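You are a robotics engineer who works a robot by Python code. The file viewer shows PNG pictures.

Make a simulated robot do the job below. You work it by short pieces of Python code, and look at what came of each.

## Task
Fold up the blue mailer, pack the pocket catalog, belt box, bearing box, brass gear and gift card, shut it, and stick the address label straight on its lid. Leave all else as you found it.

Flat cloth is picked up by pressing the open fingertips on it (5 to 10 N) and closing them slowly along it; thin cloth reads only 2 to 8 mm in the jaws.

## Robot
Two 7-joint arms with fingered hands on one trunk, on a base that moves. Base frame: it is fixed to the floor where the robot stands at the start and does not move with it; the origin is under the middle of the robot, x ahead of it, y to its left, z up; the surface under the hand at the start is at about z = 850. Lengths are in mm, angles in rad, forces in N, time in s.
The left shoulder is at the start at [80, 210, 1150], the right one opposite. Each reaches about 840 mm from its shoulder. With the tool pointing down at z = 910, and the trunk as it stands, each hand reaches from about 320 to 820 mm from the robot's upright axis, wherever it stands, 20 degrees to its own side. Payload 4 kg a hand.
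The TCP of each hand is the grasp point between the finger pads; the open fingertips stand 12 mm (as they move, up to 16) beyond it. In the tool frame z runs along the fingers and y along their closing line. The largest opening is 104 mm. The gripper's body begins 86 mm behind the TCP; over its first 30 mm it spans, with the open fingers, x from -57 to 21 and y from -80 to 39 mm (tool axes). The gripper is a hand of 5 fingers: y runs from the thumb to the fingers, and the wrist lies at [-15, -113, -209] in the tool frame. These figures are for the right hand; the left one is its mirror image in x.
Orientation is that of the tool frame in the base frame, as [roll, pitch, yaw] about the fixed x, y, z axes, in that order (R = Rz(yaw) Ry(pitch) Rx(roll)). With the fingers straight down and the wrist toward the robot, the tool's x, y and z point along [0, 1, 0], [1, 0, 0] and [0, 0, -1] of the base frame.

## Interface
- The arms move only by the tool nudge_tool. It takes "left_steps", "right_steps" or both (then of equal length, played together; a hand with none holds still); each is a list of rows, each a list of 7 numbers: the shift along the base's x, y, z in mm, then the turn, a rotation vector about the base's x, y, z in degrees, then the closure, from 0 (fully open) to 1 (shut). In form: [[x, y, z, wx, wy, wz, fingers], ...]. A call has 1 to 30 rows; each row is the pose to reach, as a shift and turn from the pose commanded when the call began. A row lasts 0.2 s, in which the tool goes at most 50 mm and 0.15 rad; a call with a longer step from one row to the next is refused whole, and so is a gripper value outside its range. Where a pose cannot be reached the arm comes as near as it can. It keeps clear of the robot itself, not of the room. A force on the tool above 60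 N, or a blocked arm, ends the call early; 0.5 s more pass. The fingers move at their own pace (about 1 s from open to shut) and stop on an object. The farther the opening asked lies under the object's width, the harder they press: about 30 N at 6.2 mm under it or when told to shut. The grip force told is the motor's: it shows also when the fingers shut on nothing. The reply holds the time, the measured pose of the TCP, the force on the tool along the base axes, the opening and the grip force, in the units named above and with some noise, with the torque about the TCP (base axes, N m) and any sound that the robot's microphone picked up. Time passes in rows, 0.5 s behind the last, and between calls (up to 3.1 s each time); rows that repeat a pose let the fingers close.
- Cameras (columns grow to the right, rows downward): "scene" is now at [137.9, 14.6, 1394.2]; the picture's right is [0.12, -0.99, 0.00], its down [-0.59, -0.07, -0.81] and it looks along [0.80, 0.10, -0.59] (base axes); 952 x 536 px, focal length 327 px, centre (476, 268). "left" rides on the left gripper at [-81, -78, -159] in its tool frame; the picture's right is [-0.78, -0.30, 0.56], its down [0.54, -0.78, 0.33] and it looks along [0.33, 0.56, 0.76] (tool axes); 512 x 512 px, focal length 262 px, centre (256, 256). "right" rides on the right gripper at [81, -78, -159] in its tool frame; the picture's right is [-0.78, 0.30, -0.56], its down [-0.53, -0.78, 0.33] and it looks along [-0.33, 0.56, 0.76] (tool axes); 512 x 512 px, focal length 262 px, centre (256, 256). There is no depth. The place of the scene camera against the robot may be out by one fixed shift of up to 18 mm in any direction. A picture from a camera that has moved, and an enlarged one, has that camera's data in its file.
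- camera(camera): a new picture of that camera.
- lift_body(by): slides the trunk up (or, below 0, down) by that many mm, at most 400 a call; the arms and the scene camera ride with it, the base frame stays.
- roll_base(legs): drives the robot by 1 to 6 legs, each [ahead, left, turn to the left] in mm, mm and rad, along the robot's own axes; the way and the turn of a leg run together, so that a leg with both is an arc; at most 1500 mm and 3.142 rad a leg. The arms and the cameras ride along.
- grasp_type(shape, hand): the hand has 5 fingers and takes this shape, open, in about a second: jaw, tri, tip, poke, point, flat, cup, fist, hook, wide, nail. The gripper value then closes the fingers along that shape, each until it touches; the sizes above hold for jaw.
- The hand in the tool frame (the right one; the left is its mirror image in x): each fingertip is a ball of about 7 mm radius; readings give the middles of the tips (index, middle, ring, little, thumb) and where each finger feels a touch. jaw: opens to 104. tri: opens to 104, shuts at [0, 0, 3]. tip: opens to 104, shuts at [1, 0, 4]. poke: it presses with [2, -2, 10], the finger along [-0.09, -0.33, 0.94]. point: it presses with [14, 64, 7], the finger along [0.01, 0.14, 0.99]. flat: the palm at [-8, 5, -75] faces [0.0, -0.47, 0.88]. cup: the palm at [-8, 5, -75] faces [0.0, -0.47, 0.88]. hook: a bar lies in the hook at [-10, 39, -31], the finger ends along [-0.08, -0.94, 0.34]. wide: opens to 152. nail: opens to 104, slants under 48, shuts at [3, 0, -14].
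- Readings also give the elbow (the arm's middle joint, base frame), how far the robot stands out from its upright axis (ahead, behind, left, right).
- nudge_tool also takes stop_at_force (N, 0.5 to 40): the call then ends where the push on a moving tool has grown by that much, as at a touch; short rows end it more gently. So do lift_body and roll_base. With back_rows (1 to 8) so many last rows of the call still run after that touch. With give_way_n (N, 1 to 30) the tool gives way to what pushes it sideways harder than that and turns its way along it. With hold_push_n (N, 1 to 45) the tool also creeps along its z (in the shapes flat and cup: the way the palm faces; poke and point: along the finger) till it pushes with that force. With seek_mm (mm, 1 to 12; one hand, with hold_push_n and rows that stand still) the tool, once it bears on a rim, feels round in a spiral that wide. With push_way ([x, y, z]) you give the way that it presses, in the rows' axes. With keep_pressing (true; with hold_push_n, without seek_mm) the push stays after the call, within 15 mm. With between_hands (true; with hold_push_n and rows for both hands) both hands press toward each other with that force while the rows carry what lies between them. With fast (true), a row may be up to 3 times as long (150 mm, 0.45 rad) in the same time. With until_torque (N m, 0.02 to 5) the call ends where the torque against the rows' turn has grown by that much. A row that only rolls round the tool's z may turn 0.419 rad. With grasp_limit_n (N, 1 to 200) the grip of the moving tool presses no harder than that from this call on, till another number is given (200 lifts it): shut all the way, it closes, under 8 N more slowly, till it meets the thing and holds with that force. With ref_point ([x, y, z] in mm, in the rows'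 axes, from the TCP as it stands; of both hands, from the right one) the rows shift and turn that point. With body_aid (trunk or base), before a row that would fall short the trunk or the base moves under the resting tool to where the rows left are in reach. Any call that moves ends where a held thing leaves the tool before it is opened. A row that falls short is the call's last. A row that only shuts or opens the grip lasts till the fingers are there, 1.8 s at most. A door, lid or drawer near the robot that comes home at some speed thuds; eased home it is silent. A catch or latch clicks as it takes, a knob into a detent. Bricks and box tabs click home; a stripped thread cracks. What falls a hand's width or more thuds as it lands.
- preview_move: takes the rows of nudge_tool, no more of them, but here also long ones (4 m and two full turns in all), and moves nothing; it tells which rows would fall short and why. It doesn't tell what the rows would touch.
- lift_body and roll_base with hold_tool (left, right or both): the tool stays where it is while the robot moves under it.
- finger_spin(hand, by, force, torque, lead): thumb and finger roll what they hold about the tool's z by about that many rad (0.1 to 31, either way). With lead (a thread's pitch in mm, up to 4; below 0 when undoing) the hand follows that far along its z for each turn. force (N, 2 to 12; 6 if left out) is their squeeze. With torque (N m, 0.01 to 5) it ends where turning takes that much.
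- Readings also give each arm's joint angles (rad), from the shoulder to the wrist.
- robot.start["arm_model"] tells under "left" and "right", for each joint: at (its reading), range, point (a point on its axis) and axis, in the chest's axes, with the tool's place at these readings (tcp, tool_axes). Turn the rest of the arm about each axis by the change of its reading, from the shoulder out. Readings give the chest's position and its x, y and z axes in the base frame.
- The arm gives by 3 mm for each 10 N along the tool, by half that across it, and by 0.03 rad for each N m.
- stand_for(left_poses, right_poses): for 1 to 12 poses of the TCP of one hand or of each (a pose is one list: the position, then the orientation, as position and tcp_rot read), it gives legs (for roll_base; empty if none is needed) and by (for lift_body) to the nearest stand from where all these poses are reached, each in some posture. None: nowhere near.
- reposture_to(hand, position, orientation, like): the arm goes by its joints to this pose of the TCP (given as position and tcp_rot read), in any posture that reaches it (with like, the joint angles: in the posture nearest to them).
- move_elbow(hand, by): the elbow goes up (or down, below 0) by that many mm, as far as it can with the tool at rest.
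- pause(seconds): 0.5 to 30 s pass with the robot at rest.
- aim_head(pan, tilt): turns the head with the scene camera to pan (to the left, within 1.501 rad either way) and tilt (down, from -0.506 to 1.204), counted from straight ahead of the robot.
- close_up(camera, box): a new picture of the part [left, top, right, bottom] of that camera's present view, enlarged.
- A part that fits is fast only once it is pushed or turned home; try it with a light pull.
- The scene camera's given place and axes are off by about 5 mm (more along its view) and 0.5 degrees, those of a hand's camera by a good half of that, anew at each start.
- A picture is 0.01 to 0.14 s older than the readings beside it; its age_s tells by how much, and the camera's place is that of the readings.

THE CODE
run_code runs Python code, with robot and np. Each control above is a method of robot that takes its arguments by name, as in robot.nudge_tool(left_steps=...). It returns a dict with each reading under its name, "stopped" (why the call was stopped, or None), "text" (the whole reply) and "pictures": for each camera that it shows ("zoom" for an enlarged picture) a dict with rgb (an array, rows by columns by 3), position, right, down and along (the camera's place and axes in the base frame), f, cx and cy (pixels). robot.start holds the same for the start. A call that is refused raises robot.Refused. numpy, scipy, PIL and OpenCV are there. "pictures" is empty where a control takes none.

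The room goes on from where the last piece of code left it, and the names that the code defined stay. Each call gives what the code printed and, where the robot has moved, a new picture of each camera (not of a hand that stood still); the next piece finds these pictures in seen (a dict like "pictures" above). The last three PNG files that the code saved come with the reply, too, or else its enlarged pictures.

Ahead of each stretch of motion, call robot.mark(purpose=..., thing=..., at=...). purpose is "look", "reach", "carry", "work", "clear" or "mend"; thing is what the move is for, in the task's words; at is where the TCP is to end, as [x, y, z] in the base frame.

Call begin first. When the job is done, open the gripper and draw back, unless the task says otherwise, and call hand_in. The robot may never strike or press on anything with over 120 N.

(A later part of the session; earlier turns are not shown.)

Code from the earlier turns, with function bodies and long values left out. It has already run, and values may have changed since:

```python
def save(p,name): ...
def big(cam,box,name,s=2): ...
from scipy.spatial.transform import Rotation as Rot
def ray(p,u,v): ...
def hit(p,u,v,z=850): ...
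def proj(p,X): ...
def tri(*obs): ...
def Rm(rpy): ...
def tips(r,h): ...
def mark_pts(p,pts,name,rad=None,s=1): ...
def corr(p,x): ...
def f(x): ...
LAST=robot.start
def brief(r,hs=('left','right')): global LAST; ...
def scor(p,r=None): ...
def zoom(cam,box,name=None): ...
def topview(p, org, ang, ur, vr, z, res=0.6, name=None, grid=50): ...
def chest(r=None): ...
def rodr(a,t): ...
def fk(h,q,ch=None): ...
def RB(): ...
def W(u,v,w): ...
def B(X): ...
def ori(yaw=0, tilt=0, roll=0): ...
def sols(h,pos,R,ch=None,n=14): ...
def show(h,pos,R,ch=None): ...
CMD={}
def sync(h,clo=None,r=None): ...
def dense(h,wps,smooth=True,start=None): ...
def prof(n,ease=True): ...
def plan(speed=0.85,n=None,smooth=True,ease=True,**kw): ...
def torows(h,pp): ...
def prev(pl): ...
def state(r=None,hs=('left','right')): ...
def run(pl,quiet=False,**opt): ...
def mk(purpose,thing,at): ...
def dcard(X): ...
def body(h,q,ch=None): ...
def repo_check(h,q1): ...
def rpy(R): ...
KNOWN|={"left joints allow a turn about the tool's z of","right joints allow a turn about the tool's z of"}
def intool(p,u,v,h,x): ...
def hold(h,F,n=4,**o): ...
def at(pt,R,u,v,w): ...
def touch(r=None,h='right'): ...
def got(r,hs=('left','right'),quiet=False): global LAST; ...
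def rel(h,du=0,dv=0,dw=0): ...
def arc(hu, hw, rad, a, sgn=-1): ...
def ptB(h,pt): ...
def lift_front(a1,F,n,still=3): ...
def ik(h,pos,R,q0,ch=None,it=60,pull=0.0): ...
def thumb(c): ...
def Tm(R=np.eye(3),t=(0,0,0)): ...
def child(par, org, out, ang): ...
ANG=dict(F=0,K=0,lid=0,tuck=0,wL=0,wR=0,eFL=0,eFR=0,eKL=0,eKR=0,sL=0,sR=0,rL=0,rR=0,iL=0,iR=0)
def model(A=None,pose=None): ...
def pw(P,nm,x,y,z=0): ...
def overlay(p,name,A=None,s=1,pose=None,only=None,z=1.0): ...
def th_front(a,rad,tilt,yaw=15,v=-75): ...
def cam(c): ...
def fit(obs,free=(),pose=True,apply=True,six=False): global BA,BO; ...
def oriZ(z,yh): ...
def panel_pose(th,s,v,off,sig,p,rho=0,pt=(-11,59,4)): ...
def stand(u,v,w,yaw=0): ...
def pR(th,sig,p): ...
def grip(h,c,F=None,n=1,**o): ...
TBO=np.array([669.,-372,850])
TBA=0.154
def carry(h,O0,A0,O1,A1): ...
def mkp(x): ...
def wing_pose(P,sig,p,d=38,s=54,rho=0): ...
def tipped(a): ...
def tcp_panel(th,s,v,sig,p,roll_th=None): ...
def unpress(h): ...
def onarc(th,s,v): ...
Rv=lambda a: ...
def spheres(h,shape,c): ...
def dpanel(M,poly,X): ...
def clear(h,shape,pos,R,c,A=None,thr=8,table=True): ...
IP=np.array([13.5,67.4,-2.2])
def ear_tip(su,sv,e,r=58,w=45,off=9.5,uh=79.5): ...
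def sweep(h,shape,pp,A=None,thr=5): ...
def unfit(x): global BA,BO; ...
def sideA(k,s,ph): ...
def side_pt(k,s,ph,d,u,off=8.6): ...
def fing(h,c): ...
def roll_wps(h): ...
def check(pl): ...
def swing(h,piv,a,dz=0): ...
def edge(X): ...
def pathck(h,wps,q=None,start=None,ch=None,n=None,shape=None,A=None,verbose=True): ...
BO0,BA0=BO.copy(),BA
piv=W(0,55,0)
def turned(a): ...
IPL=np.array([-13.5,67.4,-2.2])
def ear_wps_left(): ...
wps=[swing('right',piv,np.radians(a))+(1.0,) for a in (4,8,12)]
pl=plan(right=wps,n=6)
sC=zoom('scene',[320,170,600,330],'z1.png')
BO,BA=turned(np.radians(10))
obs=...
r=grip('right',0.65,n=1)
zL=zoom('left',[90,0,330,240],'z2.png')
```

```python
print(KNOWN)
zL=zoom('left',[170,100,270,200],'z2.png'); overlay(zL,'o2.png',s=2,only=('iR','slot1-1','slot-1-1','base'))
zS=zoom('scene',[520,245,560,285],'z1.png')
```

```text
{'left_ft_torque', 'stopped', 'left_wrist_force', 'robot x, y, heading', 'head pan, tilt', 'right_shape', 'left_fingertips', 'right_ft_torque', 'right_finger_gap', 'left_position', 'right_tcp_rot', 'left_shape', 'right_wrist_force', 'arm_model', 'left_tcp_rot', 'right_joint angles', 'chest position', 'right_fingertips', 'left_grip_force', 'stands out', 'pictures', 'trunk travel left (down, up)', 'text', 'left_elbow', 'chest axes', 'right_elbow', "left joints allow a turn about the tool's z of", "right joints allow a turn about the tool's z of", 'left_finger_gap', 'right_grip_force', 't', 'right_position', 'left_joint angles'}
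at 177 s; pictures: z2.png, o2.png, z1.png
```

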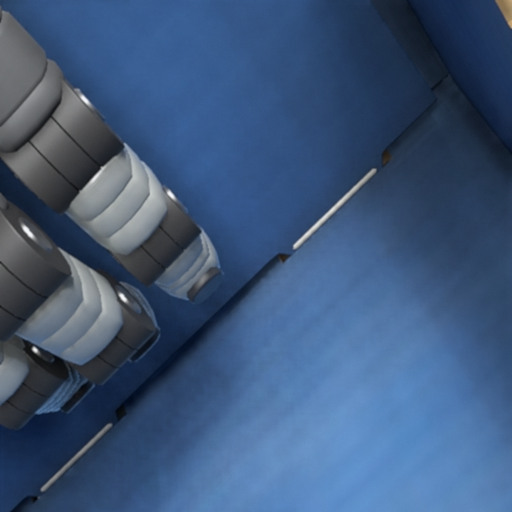

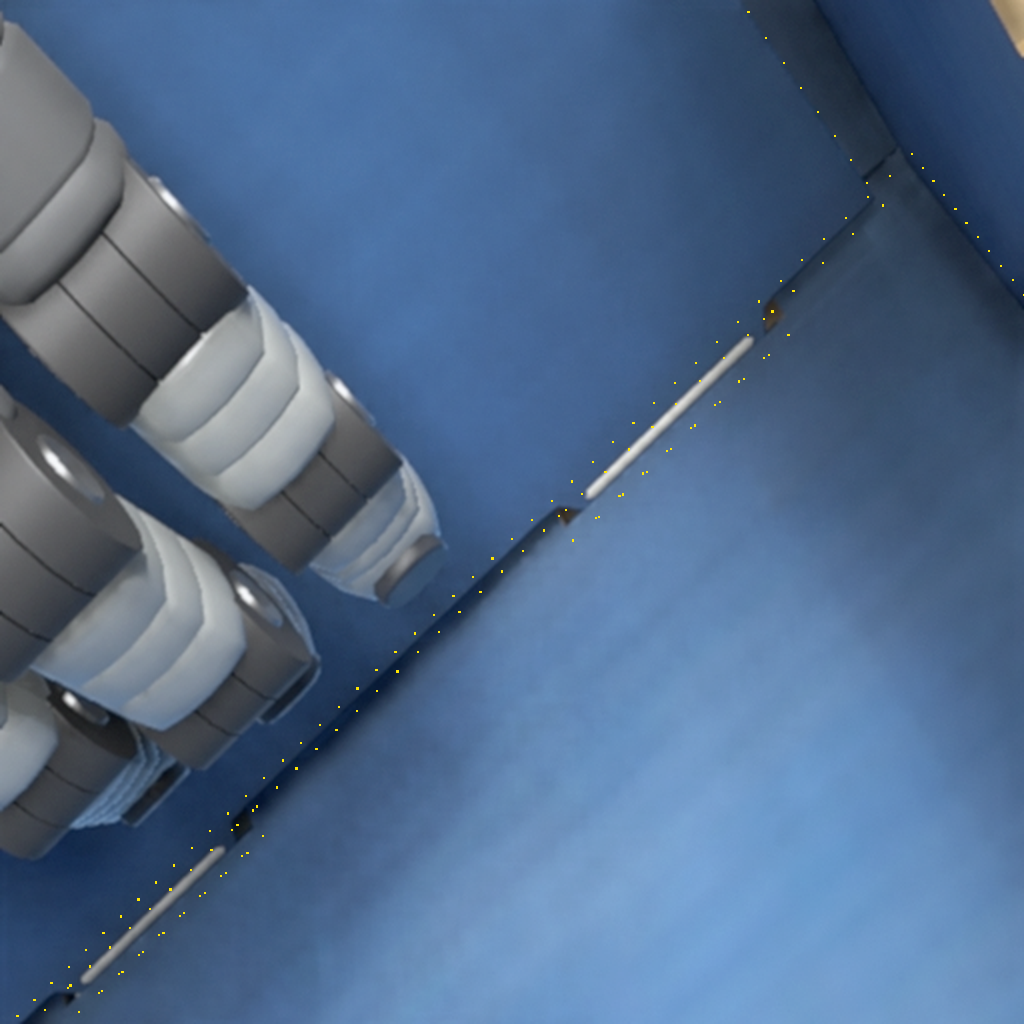

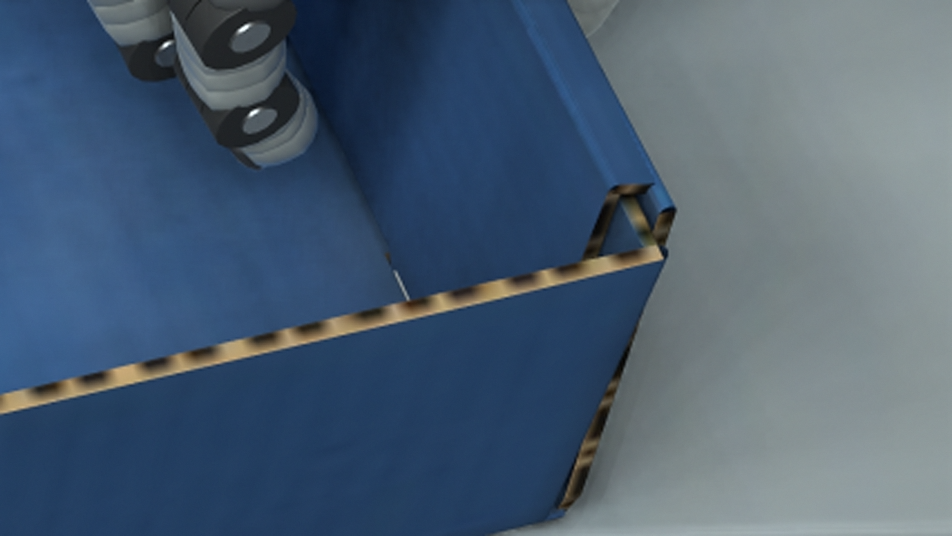

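```python
def got(r,hs=('left','right'),quiet=False):
    global LAST
    LAST=r
    ex={k:r[k] for k in r if k not in KNOWN and not k.endswith('_touch') and not k.startswith('stopped in')}
    snd={k:v for k,v in ex.items() if 'sound' in k.lower() or 'hear' in k.lower() or 'mic' in k.lower()}
    if not quiet or r['stopped']:
        print('t',r['t'],'stopped:',(r['stopped'] or '')[:200],ex); state(r,hs)
        for h in hs:
            t=touch(r,h)
            if t: print('  touch',h,t)
    elif ex: print('  ..',ex)
    for l in r['text'].split('\n'):
        if l.split(':')[0] not in r: print('  >>',l)
    return r
sync('right',0.65)
RH=ori(72,-2)
wps=[(W(-7,-116,85),ori(92,-1),0.65),(W(-4,-110,102),ori(88,-1),0.68),(W(3,-84,102),ori(77,-2),0.7),(W(7,-75,80),RH,0.7),(W(7,-75,19),RH,0.7)]
pl=plan(right=wps,speed=0.8); check(pl); sweep('right','jaw',pl['right'],thr=3)
```

```text
right 7 rows; card 386 table 72 margin 0.35 err 0.0 q [0.45, 1.01, -1.09, 1.08, 1.39, -1.38, -1.1] elb [-301.  -249.8  190. ]
right 5 [(-1, 'tpr', 'iR'), (0, 'tpr', 'rR'), (1, 'tMP', 'iR'), (1, 'tMP', 'rR'), (2, 'tIP', 'iR')]
right 6 [(-6, 'tMP', 'iR'), (-4, 'tMP', 'rR'), (-1, 'tpr', 'iR'), (1, 'tMP', 'sR'), (2, 'tIP', 'iR')]
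at 177 s; pictures: none, as the robot has not moved
```

```python
wps=[(W(-7,-116,85),ori(92,-1),0.65),(W(-4,-108,104),ori(88,-1),0.68),(W(3,-76,104),ori(77,-2),0.7),(W(9,-63,80),RH,0.7),(W(9,-63,18),RH,0.7)]
pl=plan(right=wps,speed=0.7,n=9); sweep('right','jaw',pl['right'],thr=3)
n1,S1_=spheres('left','jaw',0.7);XL=LAST['left_position']+S1_[:,:3]@Rm(LAST['left_tcp_rot']).T
def hgap(pp,XL=XL,S1_=S1_,h='right',shape='jaw'):
    m=1e9
    for p,R,c in pp:
        n2,S2=spheres(h,shape,c);X=p+S2[:,:3]@R.T
        m=min(m,(np.linalg.norm(X[:,None]-XL[None],axis=2)-S2[:,3,None]-S1_[None,:,3]).min())
    return m
print(hgap(pl['right']))
if hgap(pl['right'])>4:
    mk('reach','blue mailer',wps[-1][0])
    r=run(pl,quiet=True)
    mk('work','blue mailer',W(9,-63,13))
    r=hold('right',16,n=4,keep_pressing=True,push_way=[0,0,-1],grasp_limit_n=20)
```

```text
24.104628022525233
  .. {'left_still pressing with': 4}
t 180.2 stopped:  {'left_mean force': [1.09, 0.65, 3.99], 'left_still pressing with': 4, 'right_mean force': [-0.85, 0.3, 11.45], 'right_still pressing with': 16}
L [ 5.3 70.5 15.9] yaw -93 roll -0 tilt -2 F [ 1.5 -0.3  3.5] gap 31.8 grip 0.1 elb [-143.4  420.2  176.1] q [0.55, 0.94, -1.23, 1.36, 1.29, -1.25, -0.76]
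R [ 10.9 -64.2  13.6] yaw 72 roll -0 tilt -1 F [-2.2  0.2 15.5] gap 31.7 grip 0.0 elb [-300.2 -252.6  199.5] q [0.46, 1.03, -1.17, 1.08, 1.46, -1.31, -1.09]
  touch left [[-5.9, 48.2, 3.0], None, None, None, None]
  touch right [[7.3, -40.9, 2.2], [23.9, -47.3, 2.7], None, None, None]
at 180 s; pictures: scene, right
```

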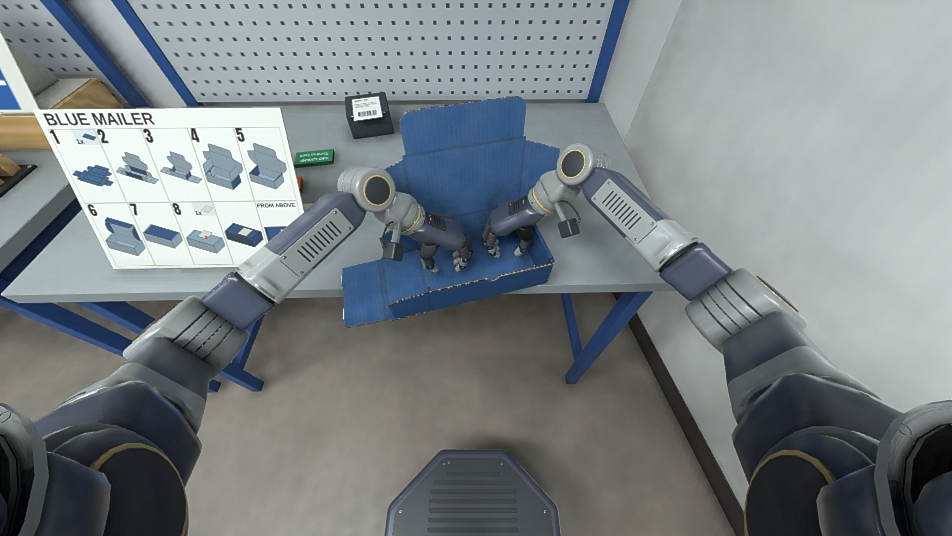

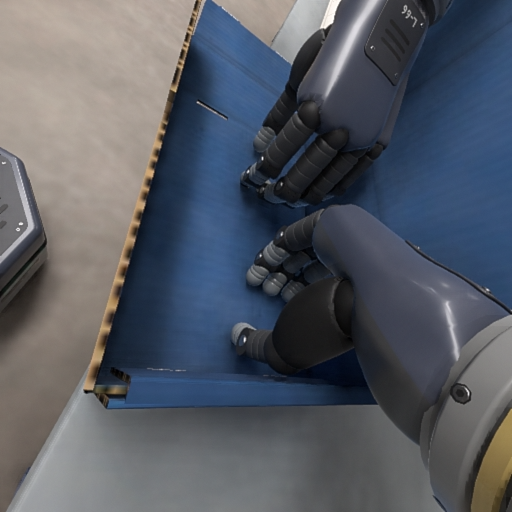

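```python
sC=zoom('scene',[320,170,600,330])
overlay(sC,'o1.png')
def TP(y,t,u,v,w): R=ori(y,t); return (at(IPL,R,u,v,w),R,0)
stage=TP(-72,8,30,200,62)
print('stage',B(stage[0]))
CL=CMD['left']
q,pp=pathck('left',[(W(3,85,30),ori(-90,0),0.7),(W(5,170,55),ori(-80,4),0.7),(stage[0],stage[1],0.7)]); sweep('left','jaw',pp)
app=[TP(-72,8,70,212,58),TP(-76,4,102,206,52),TP(-82,0,104,186,48)]
q,pp=pathck('left',app,q,start=stage); sweep('left','point',pp)
bk=[TP(-y,0,*ear_tip(1,1,e)) for e,y in ((-10,82),(15,80),(45,72),(75,62),(105,52),(125,46),(142,44))]
q,pp=pathck('left',bk,q,start=app[-1])
for w,e in zip(bk,(-10,15,45,75,105,125,142)): print(e,B(w[0]+w[1]@IPL),clear('left','point',w[0],w[1],0,{'eKL':max(e,0)},thr=5)[:4])
print(hgap([w for w in bk],XL=LAST['right_position']+spheres('right','jaw',0.7)[1][:,:3]@Rm(LAST['right_tcp_rot']).T,S1_=spheres('right','jaw',0.7)[1],h='left',shape='point'))
```

```text
stage [ 22.3 267.4  50.4]
left card 89 table 69 margin 0.59 err 0.0 q [1.22, 0.72, -1.12, 1.62, 1.31, -1.42, -0.9] elb [232.  -5. 979.]
left 0 [(1, 'itip', 'base'), (1, 'mtip', 'base'), (2, 'ttip', 'base'), (4, 'itip', 'TABLE'), (4, 'mtip', 'TABLE')]
left card 20 table 97 margin 0.57 err 0.0 q [0.82, 1.0, -1.01, 1.12, 1.38, -1.44, -1.09] elb [ 337.   14. 1039.]
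left card 30 table 96 margin 0.57 err 0.0 q [0.82, 0.63, -1.22, 1.84, 0.58, -1.36, 0.12] elb [291. -46. 963.]
-10 [ 98.9 173.5  45. ] []
15 [ 73.7 176.5  45. ] [(-2, 'iDIP', 'eKL'), (-1, 'itip', 'eKL')]
45 [ 45.2 165.7  45. ] [(0, 'iDIP', 'eKL'), (0, 'itip', 'eKL')]
75 [ 25.9 142.2  45. ] [(0, 'itip', 'eKL'), (2, 'iDIP', 'eKL')]
105 [ 21.  112.2  45. ] [(1, 'itip', 'eKL'), (4, 'iDIP', 'eKL')]
125 [26.5 92.5 45. ] [(2, 'itip', 'eKL'), (5, 'iDIP', 'eKL')]
142 [36.3 78.1 45. ] [(2, 'itip', 'eKL')]
82.61668255530495
at 180 s; pictures: o1.png
```

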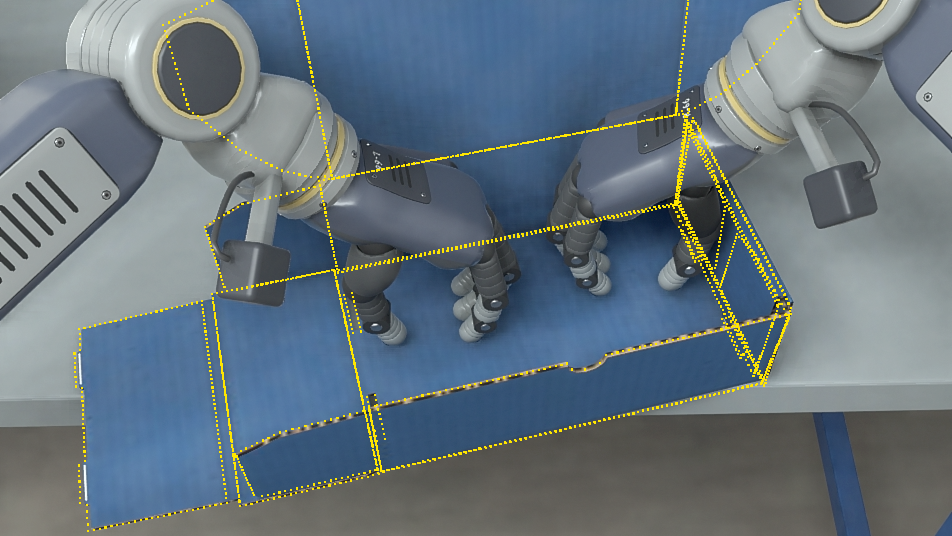

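```python
for y0 in (82,74,66):
    stage=TP(-66,6,30,200,62)
    q,pp=pathck('left',[(W(3,85,30),ori(-90,0),0.7),(W(5,170,55),ori(-78,4),0.7),(stage[0],stage[1],0.7)],verbose=False)
    app=[TP(-66,4,68,210,56),TP(-(y0-2),2,98,205,50),TP(-y0,0,102,186,46)]
    q,pp=pathck('left',app,q,start=stage); sweep('left','point',pp,thr=6)
    bk=[TP(-y,0,*ear_tip(1,1,e)) for e,y in ((-10,y0),(15,y0),(45,min(72,y0)),(75,62),(105,52),(125,46),(142,44))]
    q,pp=pathck('left',bk,q,start=app[-1])
    for w,e in zip(bk[:3],(-10,15,45)): print(e,clear('left','point',w[0],w[1],0,{'eKL':max(e,0)},thr=8)[:5])
```

```text
left card 24 table 97 margin 0.57 err 0.0 q [0.83, 1.0, -1.02, 1.13, 1.38, -1.43, -1.09] elb [ 335.   15. 1039.]
left card 30 table 96 margin 0.57 err 0.0 q [0.83, 0.63, -1.22, 1.84, 0.58, -1.36, 0.12] elb [291. -46. 964.]
-10 [(8, 'iDIP', 'eKL')]
15 [(-1, 'iDIP', 'eKL'), (-1, 'itip', 'eKL')]
45 [(0, 'iDIP', 'eKL'), (0, 'itip', 'eKL')]
left card 34 table 97 margin 0.58 err 0.0 q [0.89, 0.94, -1.03, 1.26, 1.3, -1.39, -0.91] elb [ 316.   14. 1024.]
left card 37 table 96 margin 0.61 err 0.0 q [0.82, 0.62, -1.21, 1.84, 0.57, -1.36, 0.11] elb [291. -48. 962.]
-10 [(7, 'iDIP', 'eKL'), (8, 'ttip', 'eKL')]
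15 [(-2, 'iDIP', 'eKL'), (-1, 'itip', 'eKL')]
45 [(0, 'iDIP', 'eKL'), (0, 'itip', 'eKL')]
left card 42 table 97 margin 0.58 err 0.0 q [0.94, 0.87, -1.04, 1.39, 1.19, -1.36, -0.74] elb [ 299.    9. 1010.]
left card 45 table 96 margin 0.63 err 0.0 q [0.81, 0.61, -1.2, 1.84, 0.57, -1.37, 0.1] elb [290. -51. 960.]
-10 [(6, 'ttip', 'eKL'), (7, 'iDIP', 'eKL')]
15 [(-2, 'iDIP', 'eKL'), (-1, 'itip', 'eKL')]
45 [(0, 'iDIP', 'eKL'), (0, 'itip', 'eKL')]
at 180 s; pictures: none, as the robot has not moved
```

```python
unpress('left')
y0=72
stage=TP(-66,6,30,200,62)
pl=plan(left=[(W(3,80,30),ori(-91,0),0.7),(W(5,170,55),ori(-78,4),0.7),(stage[0],stage[1],0.7)],speed=0.8)
mk('reach','blue mailer',stage[0])
r=run(pl,quiet=True)
r=got(robot.grasp_type(shape='point',hand='left'),quiet=True)
CMD['left']=(CMD['left'][0],CMD['left'][1],0)
print(B(LAST['left_position'])-B(CMD['left'][0]), LAST['left_fingertips'])
sync('left',0)
app=[TP(-66,4,68,210,56),TP(-(y0-2),2,98,205,50),TP(-y0,0,102,186,46)]
bk=[TP(-y,0,*ear_tip(1,1,e)) for e,y in ((-10,y0),(15,y0),(45,70),(75,62),(105,52),(125,46),(142,44))]
mk('reach','blue mailer',app[-1][0])
r=run(plan(left=app,speed=0.7),quiet=True)
mk('work','blue mailer',bk[-1][0])
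r=run(plan(left=bk,speed=0.5))
sC=zoom('scene',[320,170,600,330]); overlay(sC,'o1.png',A={'eKL':142})
```

```text
.. {'right_still pressing with': 16}
  .. {'right_still pressing with': 16}
[1.3 0.7 2.3] [[-13.6, 65.4, -1.0], [8.5, -8.6, -52.0], [24.8, -11.2, -56.6], [36.9, -9.9, -61.1], [-19.3, 33.1, -26.6]]
  .. {'right_still pressing with': 16}
t 188.2 stopped:  {'right_still pressing with': 16}
L [ -4.  132.8  38.7] yaw -44 roll -0 tilt 0 F [-1.4  1.3 -1.1] gap 95.8 grip 0.0 elb [-223.2  453.2  122.2] q [0.86, 0.68, -1.31, 1.85, 0.6, -1.32, 0.18]
R [ 11.6 -64.8  14.4] yaw 72 roll -0 tilt -1 F [-1.6 -2.4 16.8] gap 32.3 grip 0.0 elb [-293.5 -253.5  199.7] q [0.46, 1.04, -1.17, 1.08, 1.46, -1.31, -1.09]
  touch left [[37.9, 76.9, 42.1], None, None, None, None]
  touch right [[9.1, -39.6, 1.5], None, None, None, None]
  !! left off by [-1.2 -1.9 -4.1]
at 188 s; pictures: scene, left, o1.png
```

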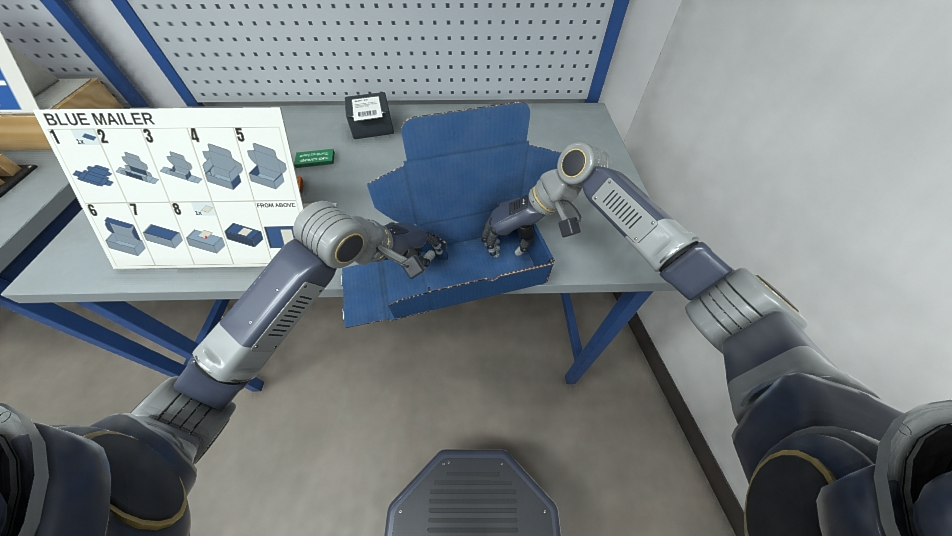

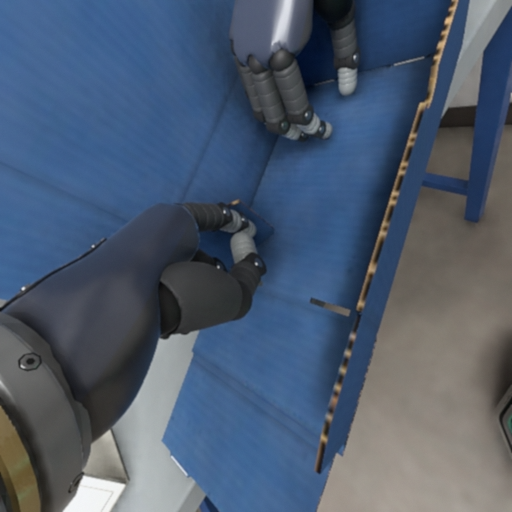

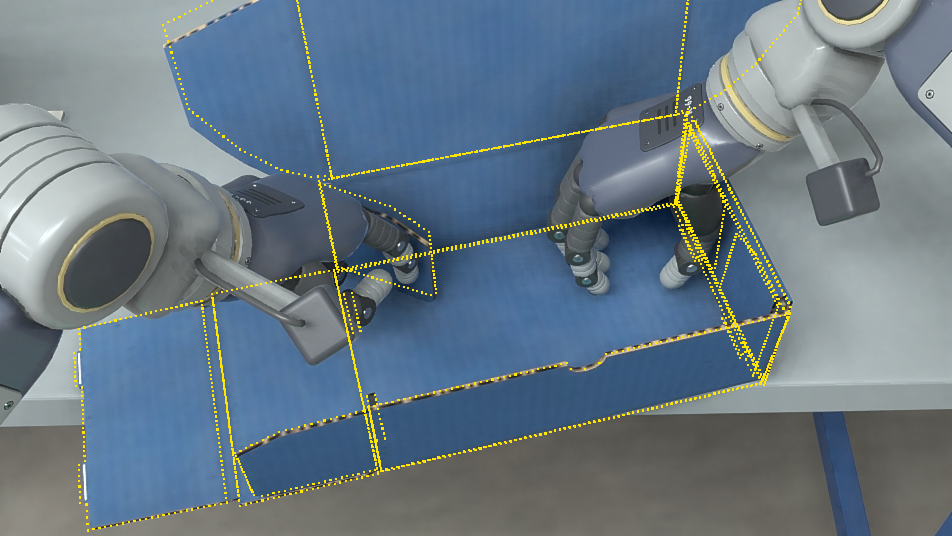

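```python
ex=[TP(-46,0,*ear_tip(1,1,122)),TP(-50,0,*ear_tip(1,1,100)),TP(-54,0,16,142,46),TP(-58,-2,-25,198,48),TP(-60,-4,-75,213,48),TP(-60,-5,-102,195,46)]
fr=[TP(-y,-5,*ear_tip(-1,1,e)) for e,y in ((-10,60),(15,62),(45,70),(75,80),(105,88),(125,92),(141,94))]
q,pp=pathck('left',ex); sweep('left','point',pp[3:],A={'eKL':92},thr=4)
q,pp=pathck('left',fr,q,start=ex[-1])
for w,e in zip(fr,(-10,15,45,75,105,125,141)): print(e,clear('left','point',w[0],w[1],0,{'eKL':92,'eFL':max(e,0)},thr=4)[:4])
mk('reach','blue mailer',ex[-1][0])
r=run(plan(left=ex,speed=0.7),quiet=True)
sA=zoom('scene',[320,170,600,330]); overlay(sA,'o2.png',A={'eKL':92})
mk('work','blue mailer',fr[-1][0])
r=run(plan(left=fr,speed=0.5))
sC=zoom('scene',[320,170,600,330]); overlay(sC,'o1.png',A={'eKL':92,'eFL':141})
```

```text
left card 140 table 96 margin 0.21 err 0.0 q [1.64, 0.89, -1.75, 2.23, 1.05, -1.3, -0.23] elb [ 140.   31. 1024.]
left card 153 table 102 margin 0.26 err 0.0 q [0.81, 1.02, -1.35, 1.57, 1.38, -1.34, -0.73] elb [ 341.   19. 1050.]
-10 []
15 [(-2, 'iDIP', 'eFL'), (0, 'itip', 'eFL')]
45 [(-1, 'iDIP', 'eFL'), (1, 'itip', 'eFL')]
75 [(1, 'iDIP', 'eFL'), (1, 'itip', 'eFL')]
105 [(1, 'itip', 'eFL'), (2, 'iDIP', 'eFL')]
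125 [(1, 'itip', 'eFL'), (3, 'iDIP', 'eFL')]
141 [(0, 'rPIP', 'eKL'), (1, 'itip', 'eFL'), (3, 'iDIP', 'eFL')]
  .. {'right_still pressing with': 16}
t 192.8 stopped:  {'right_still pressing with': 16}
L [-19.5 144.6  45. ] yaw -94 roll 0 tilt -5 F [ 0.2  1.6 -0.1] gap 95.8 grip 0.1 elb [-173.1  469.5  168.1] q [0.79, 0.92, -1.25, 1.6, 1.28, -1.43, -0.74]
R [ 10.4 -63.7  15.7] yaw 72 roll -0 tilt -1 F [-2.2 -1.3 16.8] gap 32.5 grip 0.0 elb [-301.8 -251.8  200.8] q [0.46, 1.04, -1.17, 1.08, 1.46, -1.31, -1.09]
  touch left [[-41.3, 76.8, 41.8], None, None, None, None]
  touch right [[7.9, -37.4, 3.4], None, None, None, None]
  !! left off by [-2.  -0.5 -3.7]
at 193 s; pictures: scene, left, o2.png, o1.png
```

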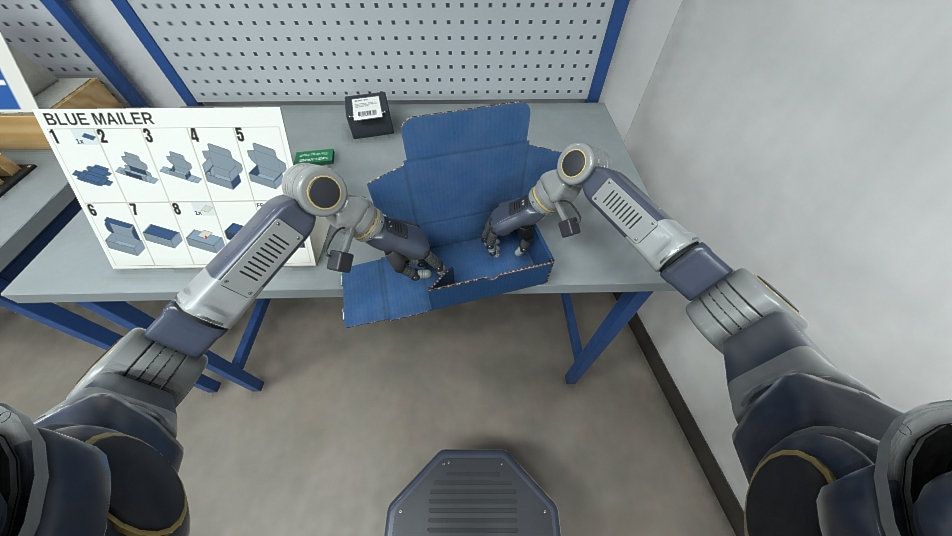

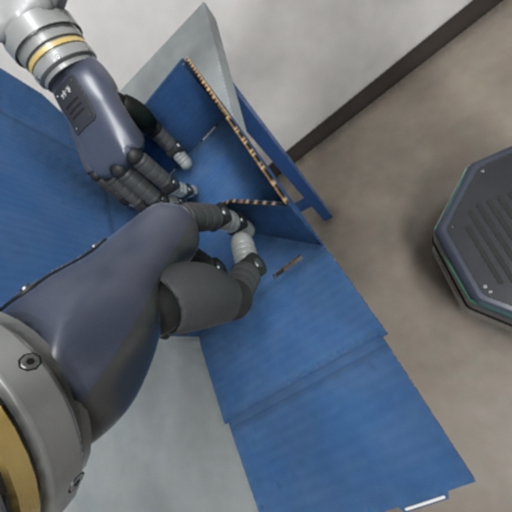

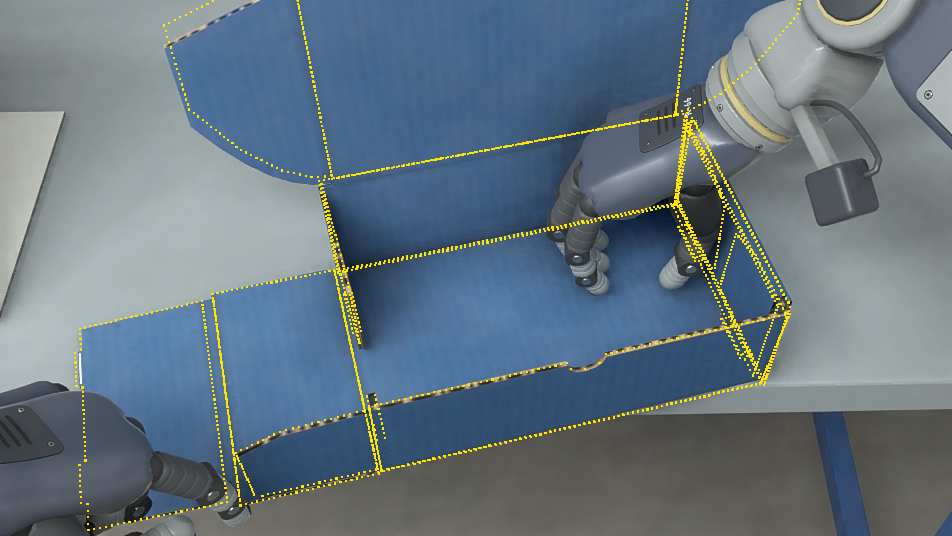

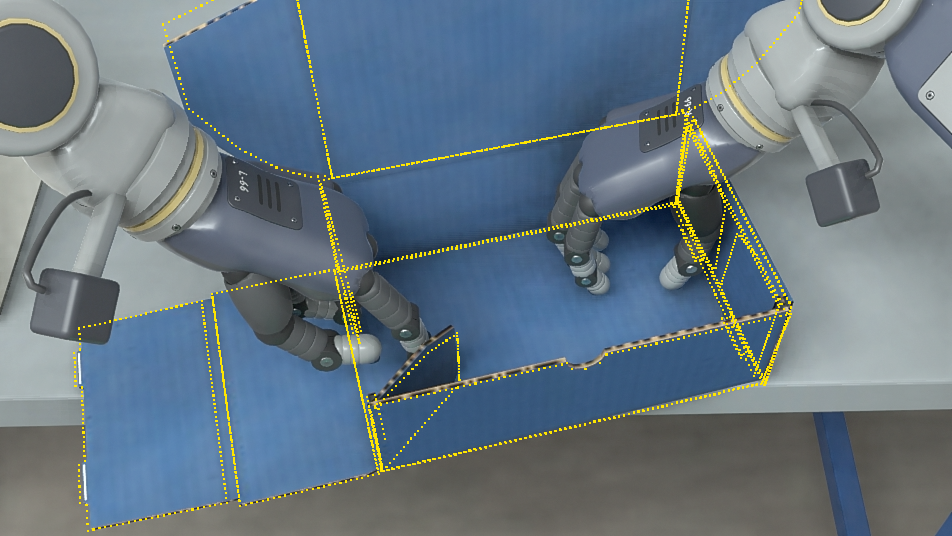

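```python
ANG.update(eKL=93,eFL=93,K=86,F=88)
RW=roll_wps('left')
def FP(y,t,u,v,w,c=0,h='left'): R=ori(y,t); return (at(fing(h,c),R,u,v,w),R,c)
stg=FP(-58,48,-112,305,-5)
ex=[TP(-92,-5,*ear_tip(-1,1,122)),TP(-88,-3,*ear_tip(-1,1,100)),TP(-82,5,-24,150,48),TP(-68,28,-65,235,50),stg]
q,pp=pathck('left',ex); sweep('left','point',pp[3:],thr=6)
w0=(RW[0][0]-[0,0,7],RW[0][1],0)
ap=[FP(-58,52,-85,292,-32),w0]
q,pp=pathck('left',ap,q,start=stg); sweep('left','jaw',pp,thr=6)
q,pp=pathck('left',[w[:3] for w in RW[1:]],q,start=w0)
for w in RW: print(w[3],round(w[2],2),B(w[0]+w[1]@fing('left',w[2])),clear('left','jaw',w[0],w[1],w[2],w[3],thr=3)[:5])
XR=LAST['right_position']+spheres('right','jaw',0.7)[1][:,:3]@Rm(LAST['right_tcp_rot']).T
print(hgap([w[:3] for w in RW],XL=XR,S1_=spheres('right','jaw',0.7)[1],h='left'))
```

```text
left card 130 table 89 margin 0.08 err 0.0 q [0.62, -0.14, 0.59, 1.44, 1.46, -1.93, -1.87] elb [ 170. -244.  914.]
left card 150 table 88 margin 0.10 err 0.0 q [0.23, -0.04, 0.73, 1.2, 1.52, -1.7, -1.98] elb [ 186. -218.  909.]
left 4 [(-2, 'iPIP', 'iL'), (3, 'mPIP', 'iL')]
left card 115 table 85 margin 0.20 err 0.0 q [0.69, 0.81, -1.11, 1.52, 1.18, -1.4, -0.76] elb [337. -31. 995.]
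{'sL': 0, 'rL': 0.0, 'iL': 0.0} 0 [-42. 266. -27.] [(-4, 'iPIP', 'iL'), (1, 'mPIP', 'iL')]
{'sL': 18, 'rL': 10.0, 'iL': 10.0} 0 [-40.  253.9  54.4] [(-6, 'iDIP', 'iL'), (-1, 'mDIP', 'iL'), (1, 'itip', 'iL')]
{'sL': 40, 'rL': 19.0, 'iL': 19.0} 0.05 [-30.  204.6 113.2] [(-2, 'itip', 'iL'), (2, 'iDIP', 'iL'), (3, 'mtip', 'iL')]
{'sL': 65, 'rL': 20.0, 'iL': 20.0} 0.15 [-15.  147.8 136.4] [(-1, 'itip', 'iL'), (1, 'mtip', 'iL')]
{'sL': 90, 'rL': 21.0, 'iL': 21.0} 0.28 [ -5.   87.7 132.9] [(0, 'itip', 'iL'), (0, 'mtip', 'iL')]
{'sL': 90, 'rL': 33.0, 'iL': 33.0} 0.38 [ -4.   72.2 115.4] [(0, 'itip', 'iL'), (0, 'mtip', 'iL')]
{'sL': 90, 'rL': 45.0, 'iL': 45.0} 0.45 [-4.  65.1 94. ] [(0, 'itip', 'iL'), (0, 'mtip', 'iL'), (1, 'ttip', 'sL')]
{'sL': 90, 'rL': 60.0, 'iL': 60.0} 0.51 [-4.  66.3 66.4] [(0, 'itip', 'iL'), (0, 'mtip', 'iL'), (0, 'ttip', 'sL'), (3, 'rtip', 'iL')]
{'sL': 90, 'rL': 75.0, 'iL': 75.0} 0.67 [-4.  80.8 43.3] [(0, 'itip', 'iL'), (0, 'mtip', 'iL'), (0, 'ttip', 'sL'), (2, 'rtip', 'iL')]
{'sL': 90, 'rL': 84.0, 'iL': 84.0} 0.8 [-4.  94.2 34.1] [(0, 'itip', 'iL'), (0, 'mtip', 'iL'), (0, 'ttip', 'sL'), (1, 'rtip', 'iL')]
{'sL': 90, 'rL': 90.0, 'iL': 90.0} 0.9 [ -4.  104.4  30.5] [(0, 'itip', 'iL'), (0, 'ltip', 'iL'), (0, 'mtip', 'iL'), (0, 'rtip', 'iL'), (0, 'ttip', 'sL')]
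69.46016422183249
at 193 s; pictures: none, as the robot has not moved
```

```python
for ys,ts,us,vs in ((58,48,-112,305),(68,44,-100,318)):
    stg=FP(-ys,ts,us,vs,-5)
    ex=[TP(-92,-5,*ear_tip(-1,1,122)),TP(-88,-3,*ear_tip(-1,1,100)),TP(-84,5,-24,150,48),TP(-74,26,-60,240,52),stg]
    ap=[FP(-(ys+58)/2,51,-80,297,-33),w0]
    q,pp=pathck('left',ex+ap); sweep('left','point',pp[3:-4],thr=6); sweep('left','jaw',pp[-5:],thr=4)
    pl=plan(left=ex+ap,speed=0.85); print(len(pl['left'])); prev(pl)
```

```text
left card 123 table 88 margin 0.04 err 0.0 q [0.39, -0.03, 0.58, 1.2, 1.51, -1.7, -1.98] elb [ 188. -219.  909.]
left 4 [(-2, 'iPIP', 'iL'), (3, 'mPIP', 'iL')]
12
every row is in reach
left fingertips at the last pose, as now bent (base frame): [[521.0, -148.0, 819.0], [462.0, -79.0, 799.0], [467.0, -63.0, 800.0], [471.0, -51.0, 803.0], [485.0, -129.0, 811.0]]
left card 124 table 88 margin 0.00 err 9.4 q [0.88, -0.03, 0.11, 1.2, 1.49, -1.72, -1.98] elb [ 193. -221.  909.]
left 4 [(-2, 'iPIP', 'iL'), (3, 'mPIP', 'iL')]
12
left hand would fall short: row 9 (row 9: joint 1, 6 at its end (1 is at the shoulder); short by 21.0 mm and 0.087 rad; another posture of the arm reaches the last pose; with body_aid the robot looks for a place from which the rows are in reach)
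left fingertips at the last pose, as now bent (base frame): [[521.0, -148.0, 819.0], [462.0, -79.0, 799.0], [467.0, -63.0, 800.0], [471.0, -51.0, 803.0], [485.0, -129.0, 811.0]]
at 193 s; pictures: scene
```

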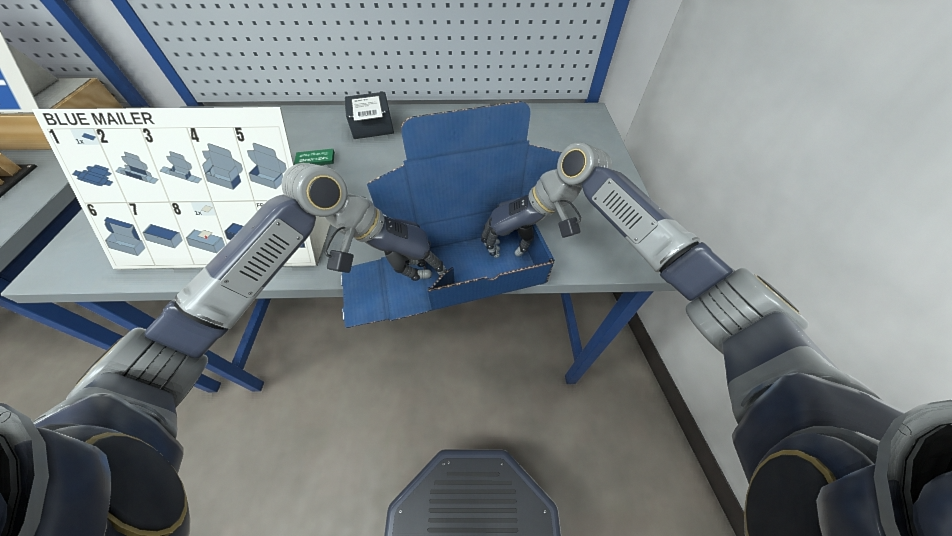

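```python
stg=FP(-58,48,-68,322,0)
ex=[TP(-92,-5,*ear_tip(-1,1,122)),TP(-88,-3,*ear_tip(-1,1,100)),TP(-82,5,-24,150,48),TP(-68,28,-45,255,50),stg]
ap=[FP(-58,52,-58,304,-33),w0]
q,pp=pathck('left',ex); sweep('left','point',pp[3:],thr=6); sweep('left','jaw',pp[-1:],thr=10)
q,pp=pathck('left',ap,q,start=stg); sweep('left','jaw',pp,thr=6)
pl=plan(left=ex,speed=0.75)
mk('reach','blue mailer',w0[0])
r=run(pl,quiet=True)
r=got(robot.grasp_type(shape='jaw',hand='left'),quiet=True)
sync('left',0)
r=run(plan(left=ap,speed=0.5))
sC=zoom('scene',[290,170,600,360]); overlay(sC,'o1.png')
```

```text
left card 123 table 88 margin 0.08 err 0.0 q [0.89, 0.01, 0.33, 1.35, 1.39, -1.93, -1.83] elb [ 203. -213.  909.]
left card 150 table 88 margin 0.08 err 0.0 q [0.55, -0.03, 0.42, 1.2, 1.51, -1.71, -1.98] elb [ 190. -220.  909.]
left 4 [(-2, 'iPIP', 'iL'), (3, 'mPIP', 'iL')]
  .. {'right_still pressing with': 16}
  .. {'right_still pressing with': 16}
t 197.8 stopped:  {'right_still pressing with': 16}
L [-66.7 298.8 -78.5] yaw -58 roll -0 tilt 52 F [0.  0.9 0.2] gap 97.4 grip 0.0 elb [-385.   309.6   59.6] q [1.5, -0.04, -0.46, 1.21, 1.45, -1.75, -1.98]
R [ 10.4 -63.7  16. ] yaw 72 roll -0 tilt -1 F [-0.9 -1.3 15.4] gap 31.5 grip 0.2 elb [-295.8 -253.7  201.4] q [0.46, 1.04, -1.17, 1.08, 1.46, -1.31, -1.09]
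  touch right [[8.2, -37.8, 3.3], None, None, None, None]
at 198 s; pictures: scene, left, o1.png
```

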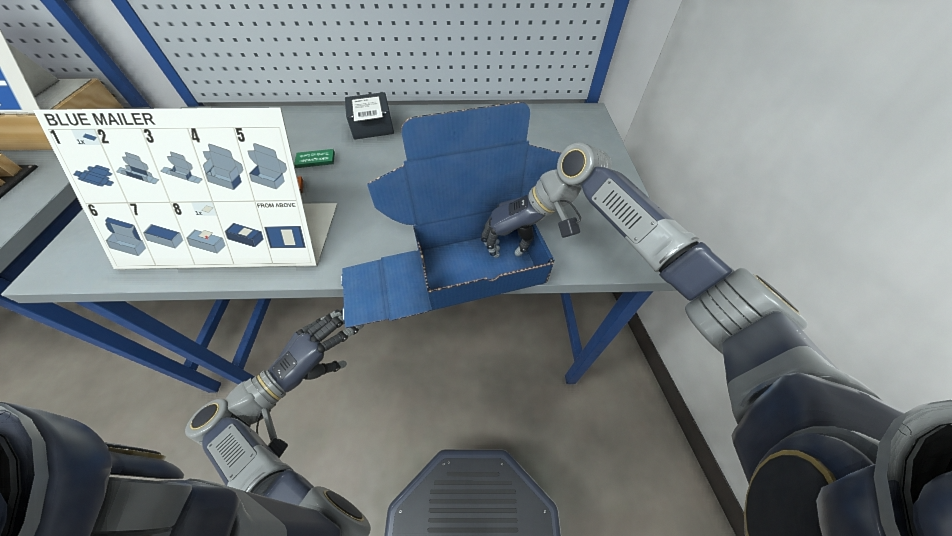

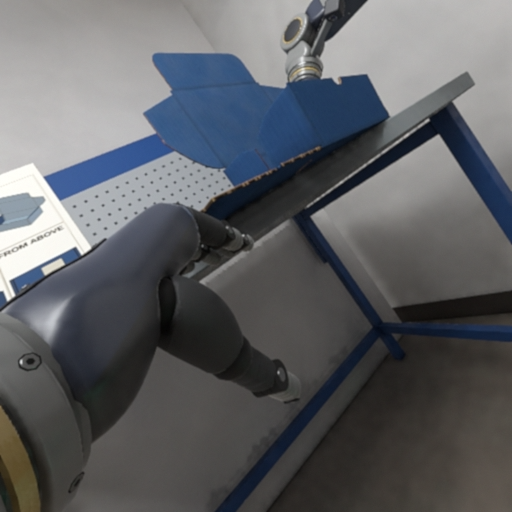

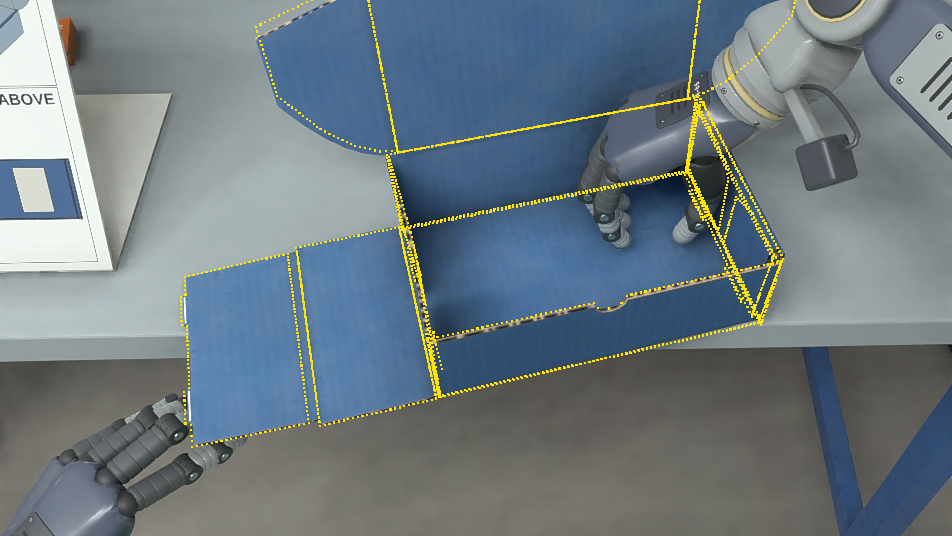

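```python
mk('work','blue mailer',RW[5][0])
r=run(plan(left=[w[:3] for w in RW[1:6]],speed=0.6))
sC=zoom('scene',[320,150,600,330]); overlay(sC,'o1.png',A=RW[5][3])
R2=cam('right'); overlay(R2,'o2.png',A=RW[5][3],s=2,only=('sL','iL','rL','base','eFL','eKL'))
```

```text
t 200.7 stopped:  {'right_still pressing with': 16}
L [ -9.2 106.7  99.8] yaw -90 roll 0 tilt 33 F [-0.5  2.2  1.8] gap 61.7 grip 0.1 elb [-251.4  422.8   95.2] q [0.83, 0.55, -0.86, 1.56, 1.54, -1.36, -1.12]
R [ 10.8 -63.7  15.8] yaw 72 roll -0 tilt -1 F [-0.9 -1.1 16.7] gap 31.9 grip 0.1 elb [-295.8 -253.7  201.4] q [0.46, 1.04, -1.17, 1.08, 1.46, -1.31, -1.09]
  touch left [None, [-1.2, 69.3, 109.9], None, None, None]
  touch right [[8.4, -37.3, 3.2], None, None, None, None]
at 201 s; pictures: scene, left, o1.png, o2.png
```

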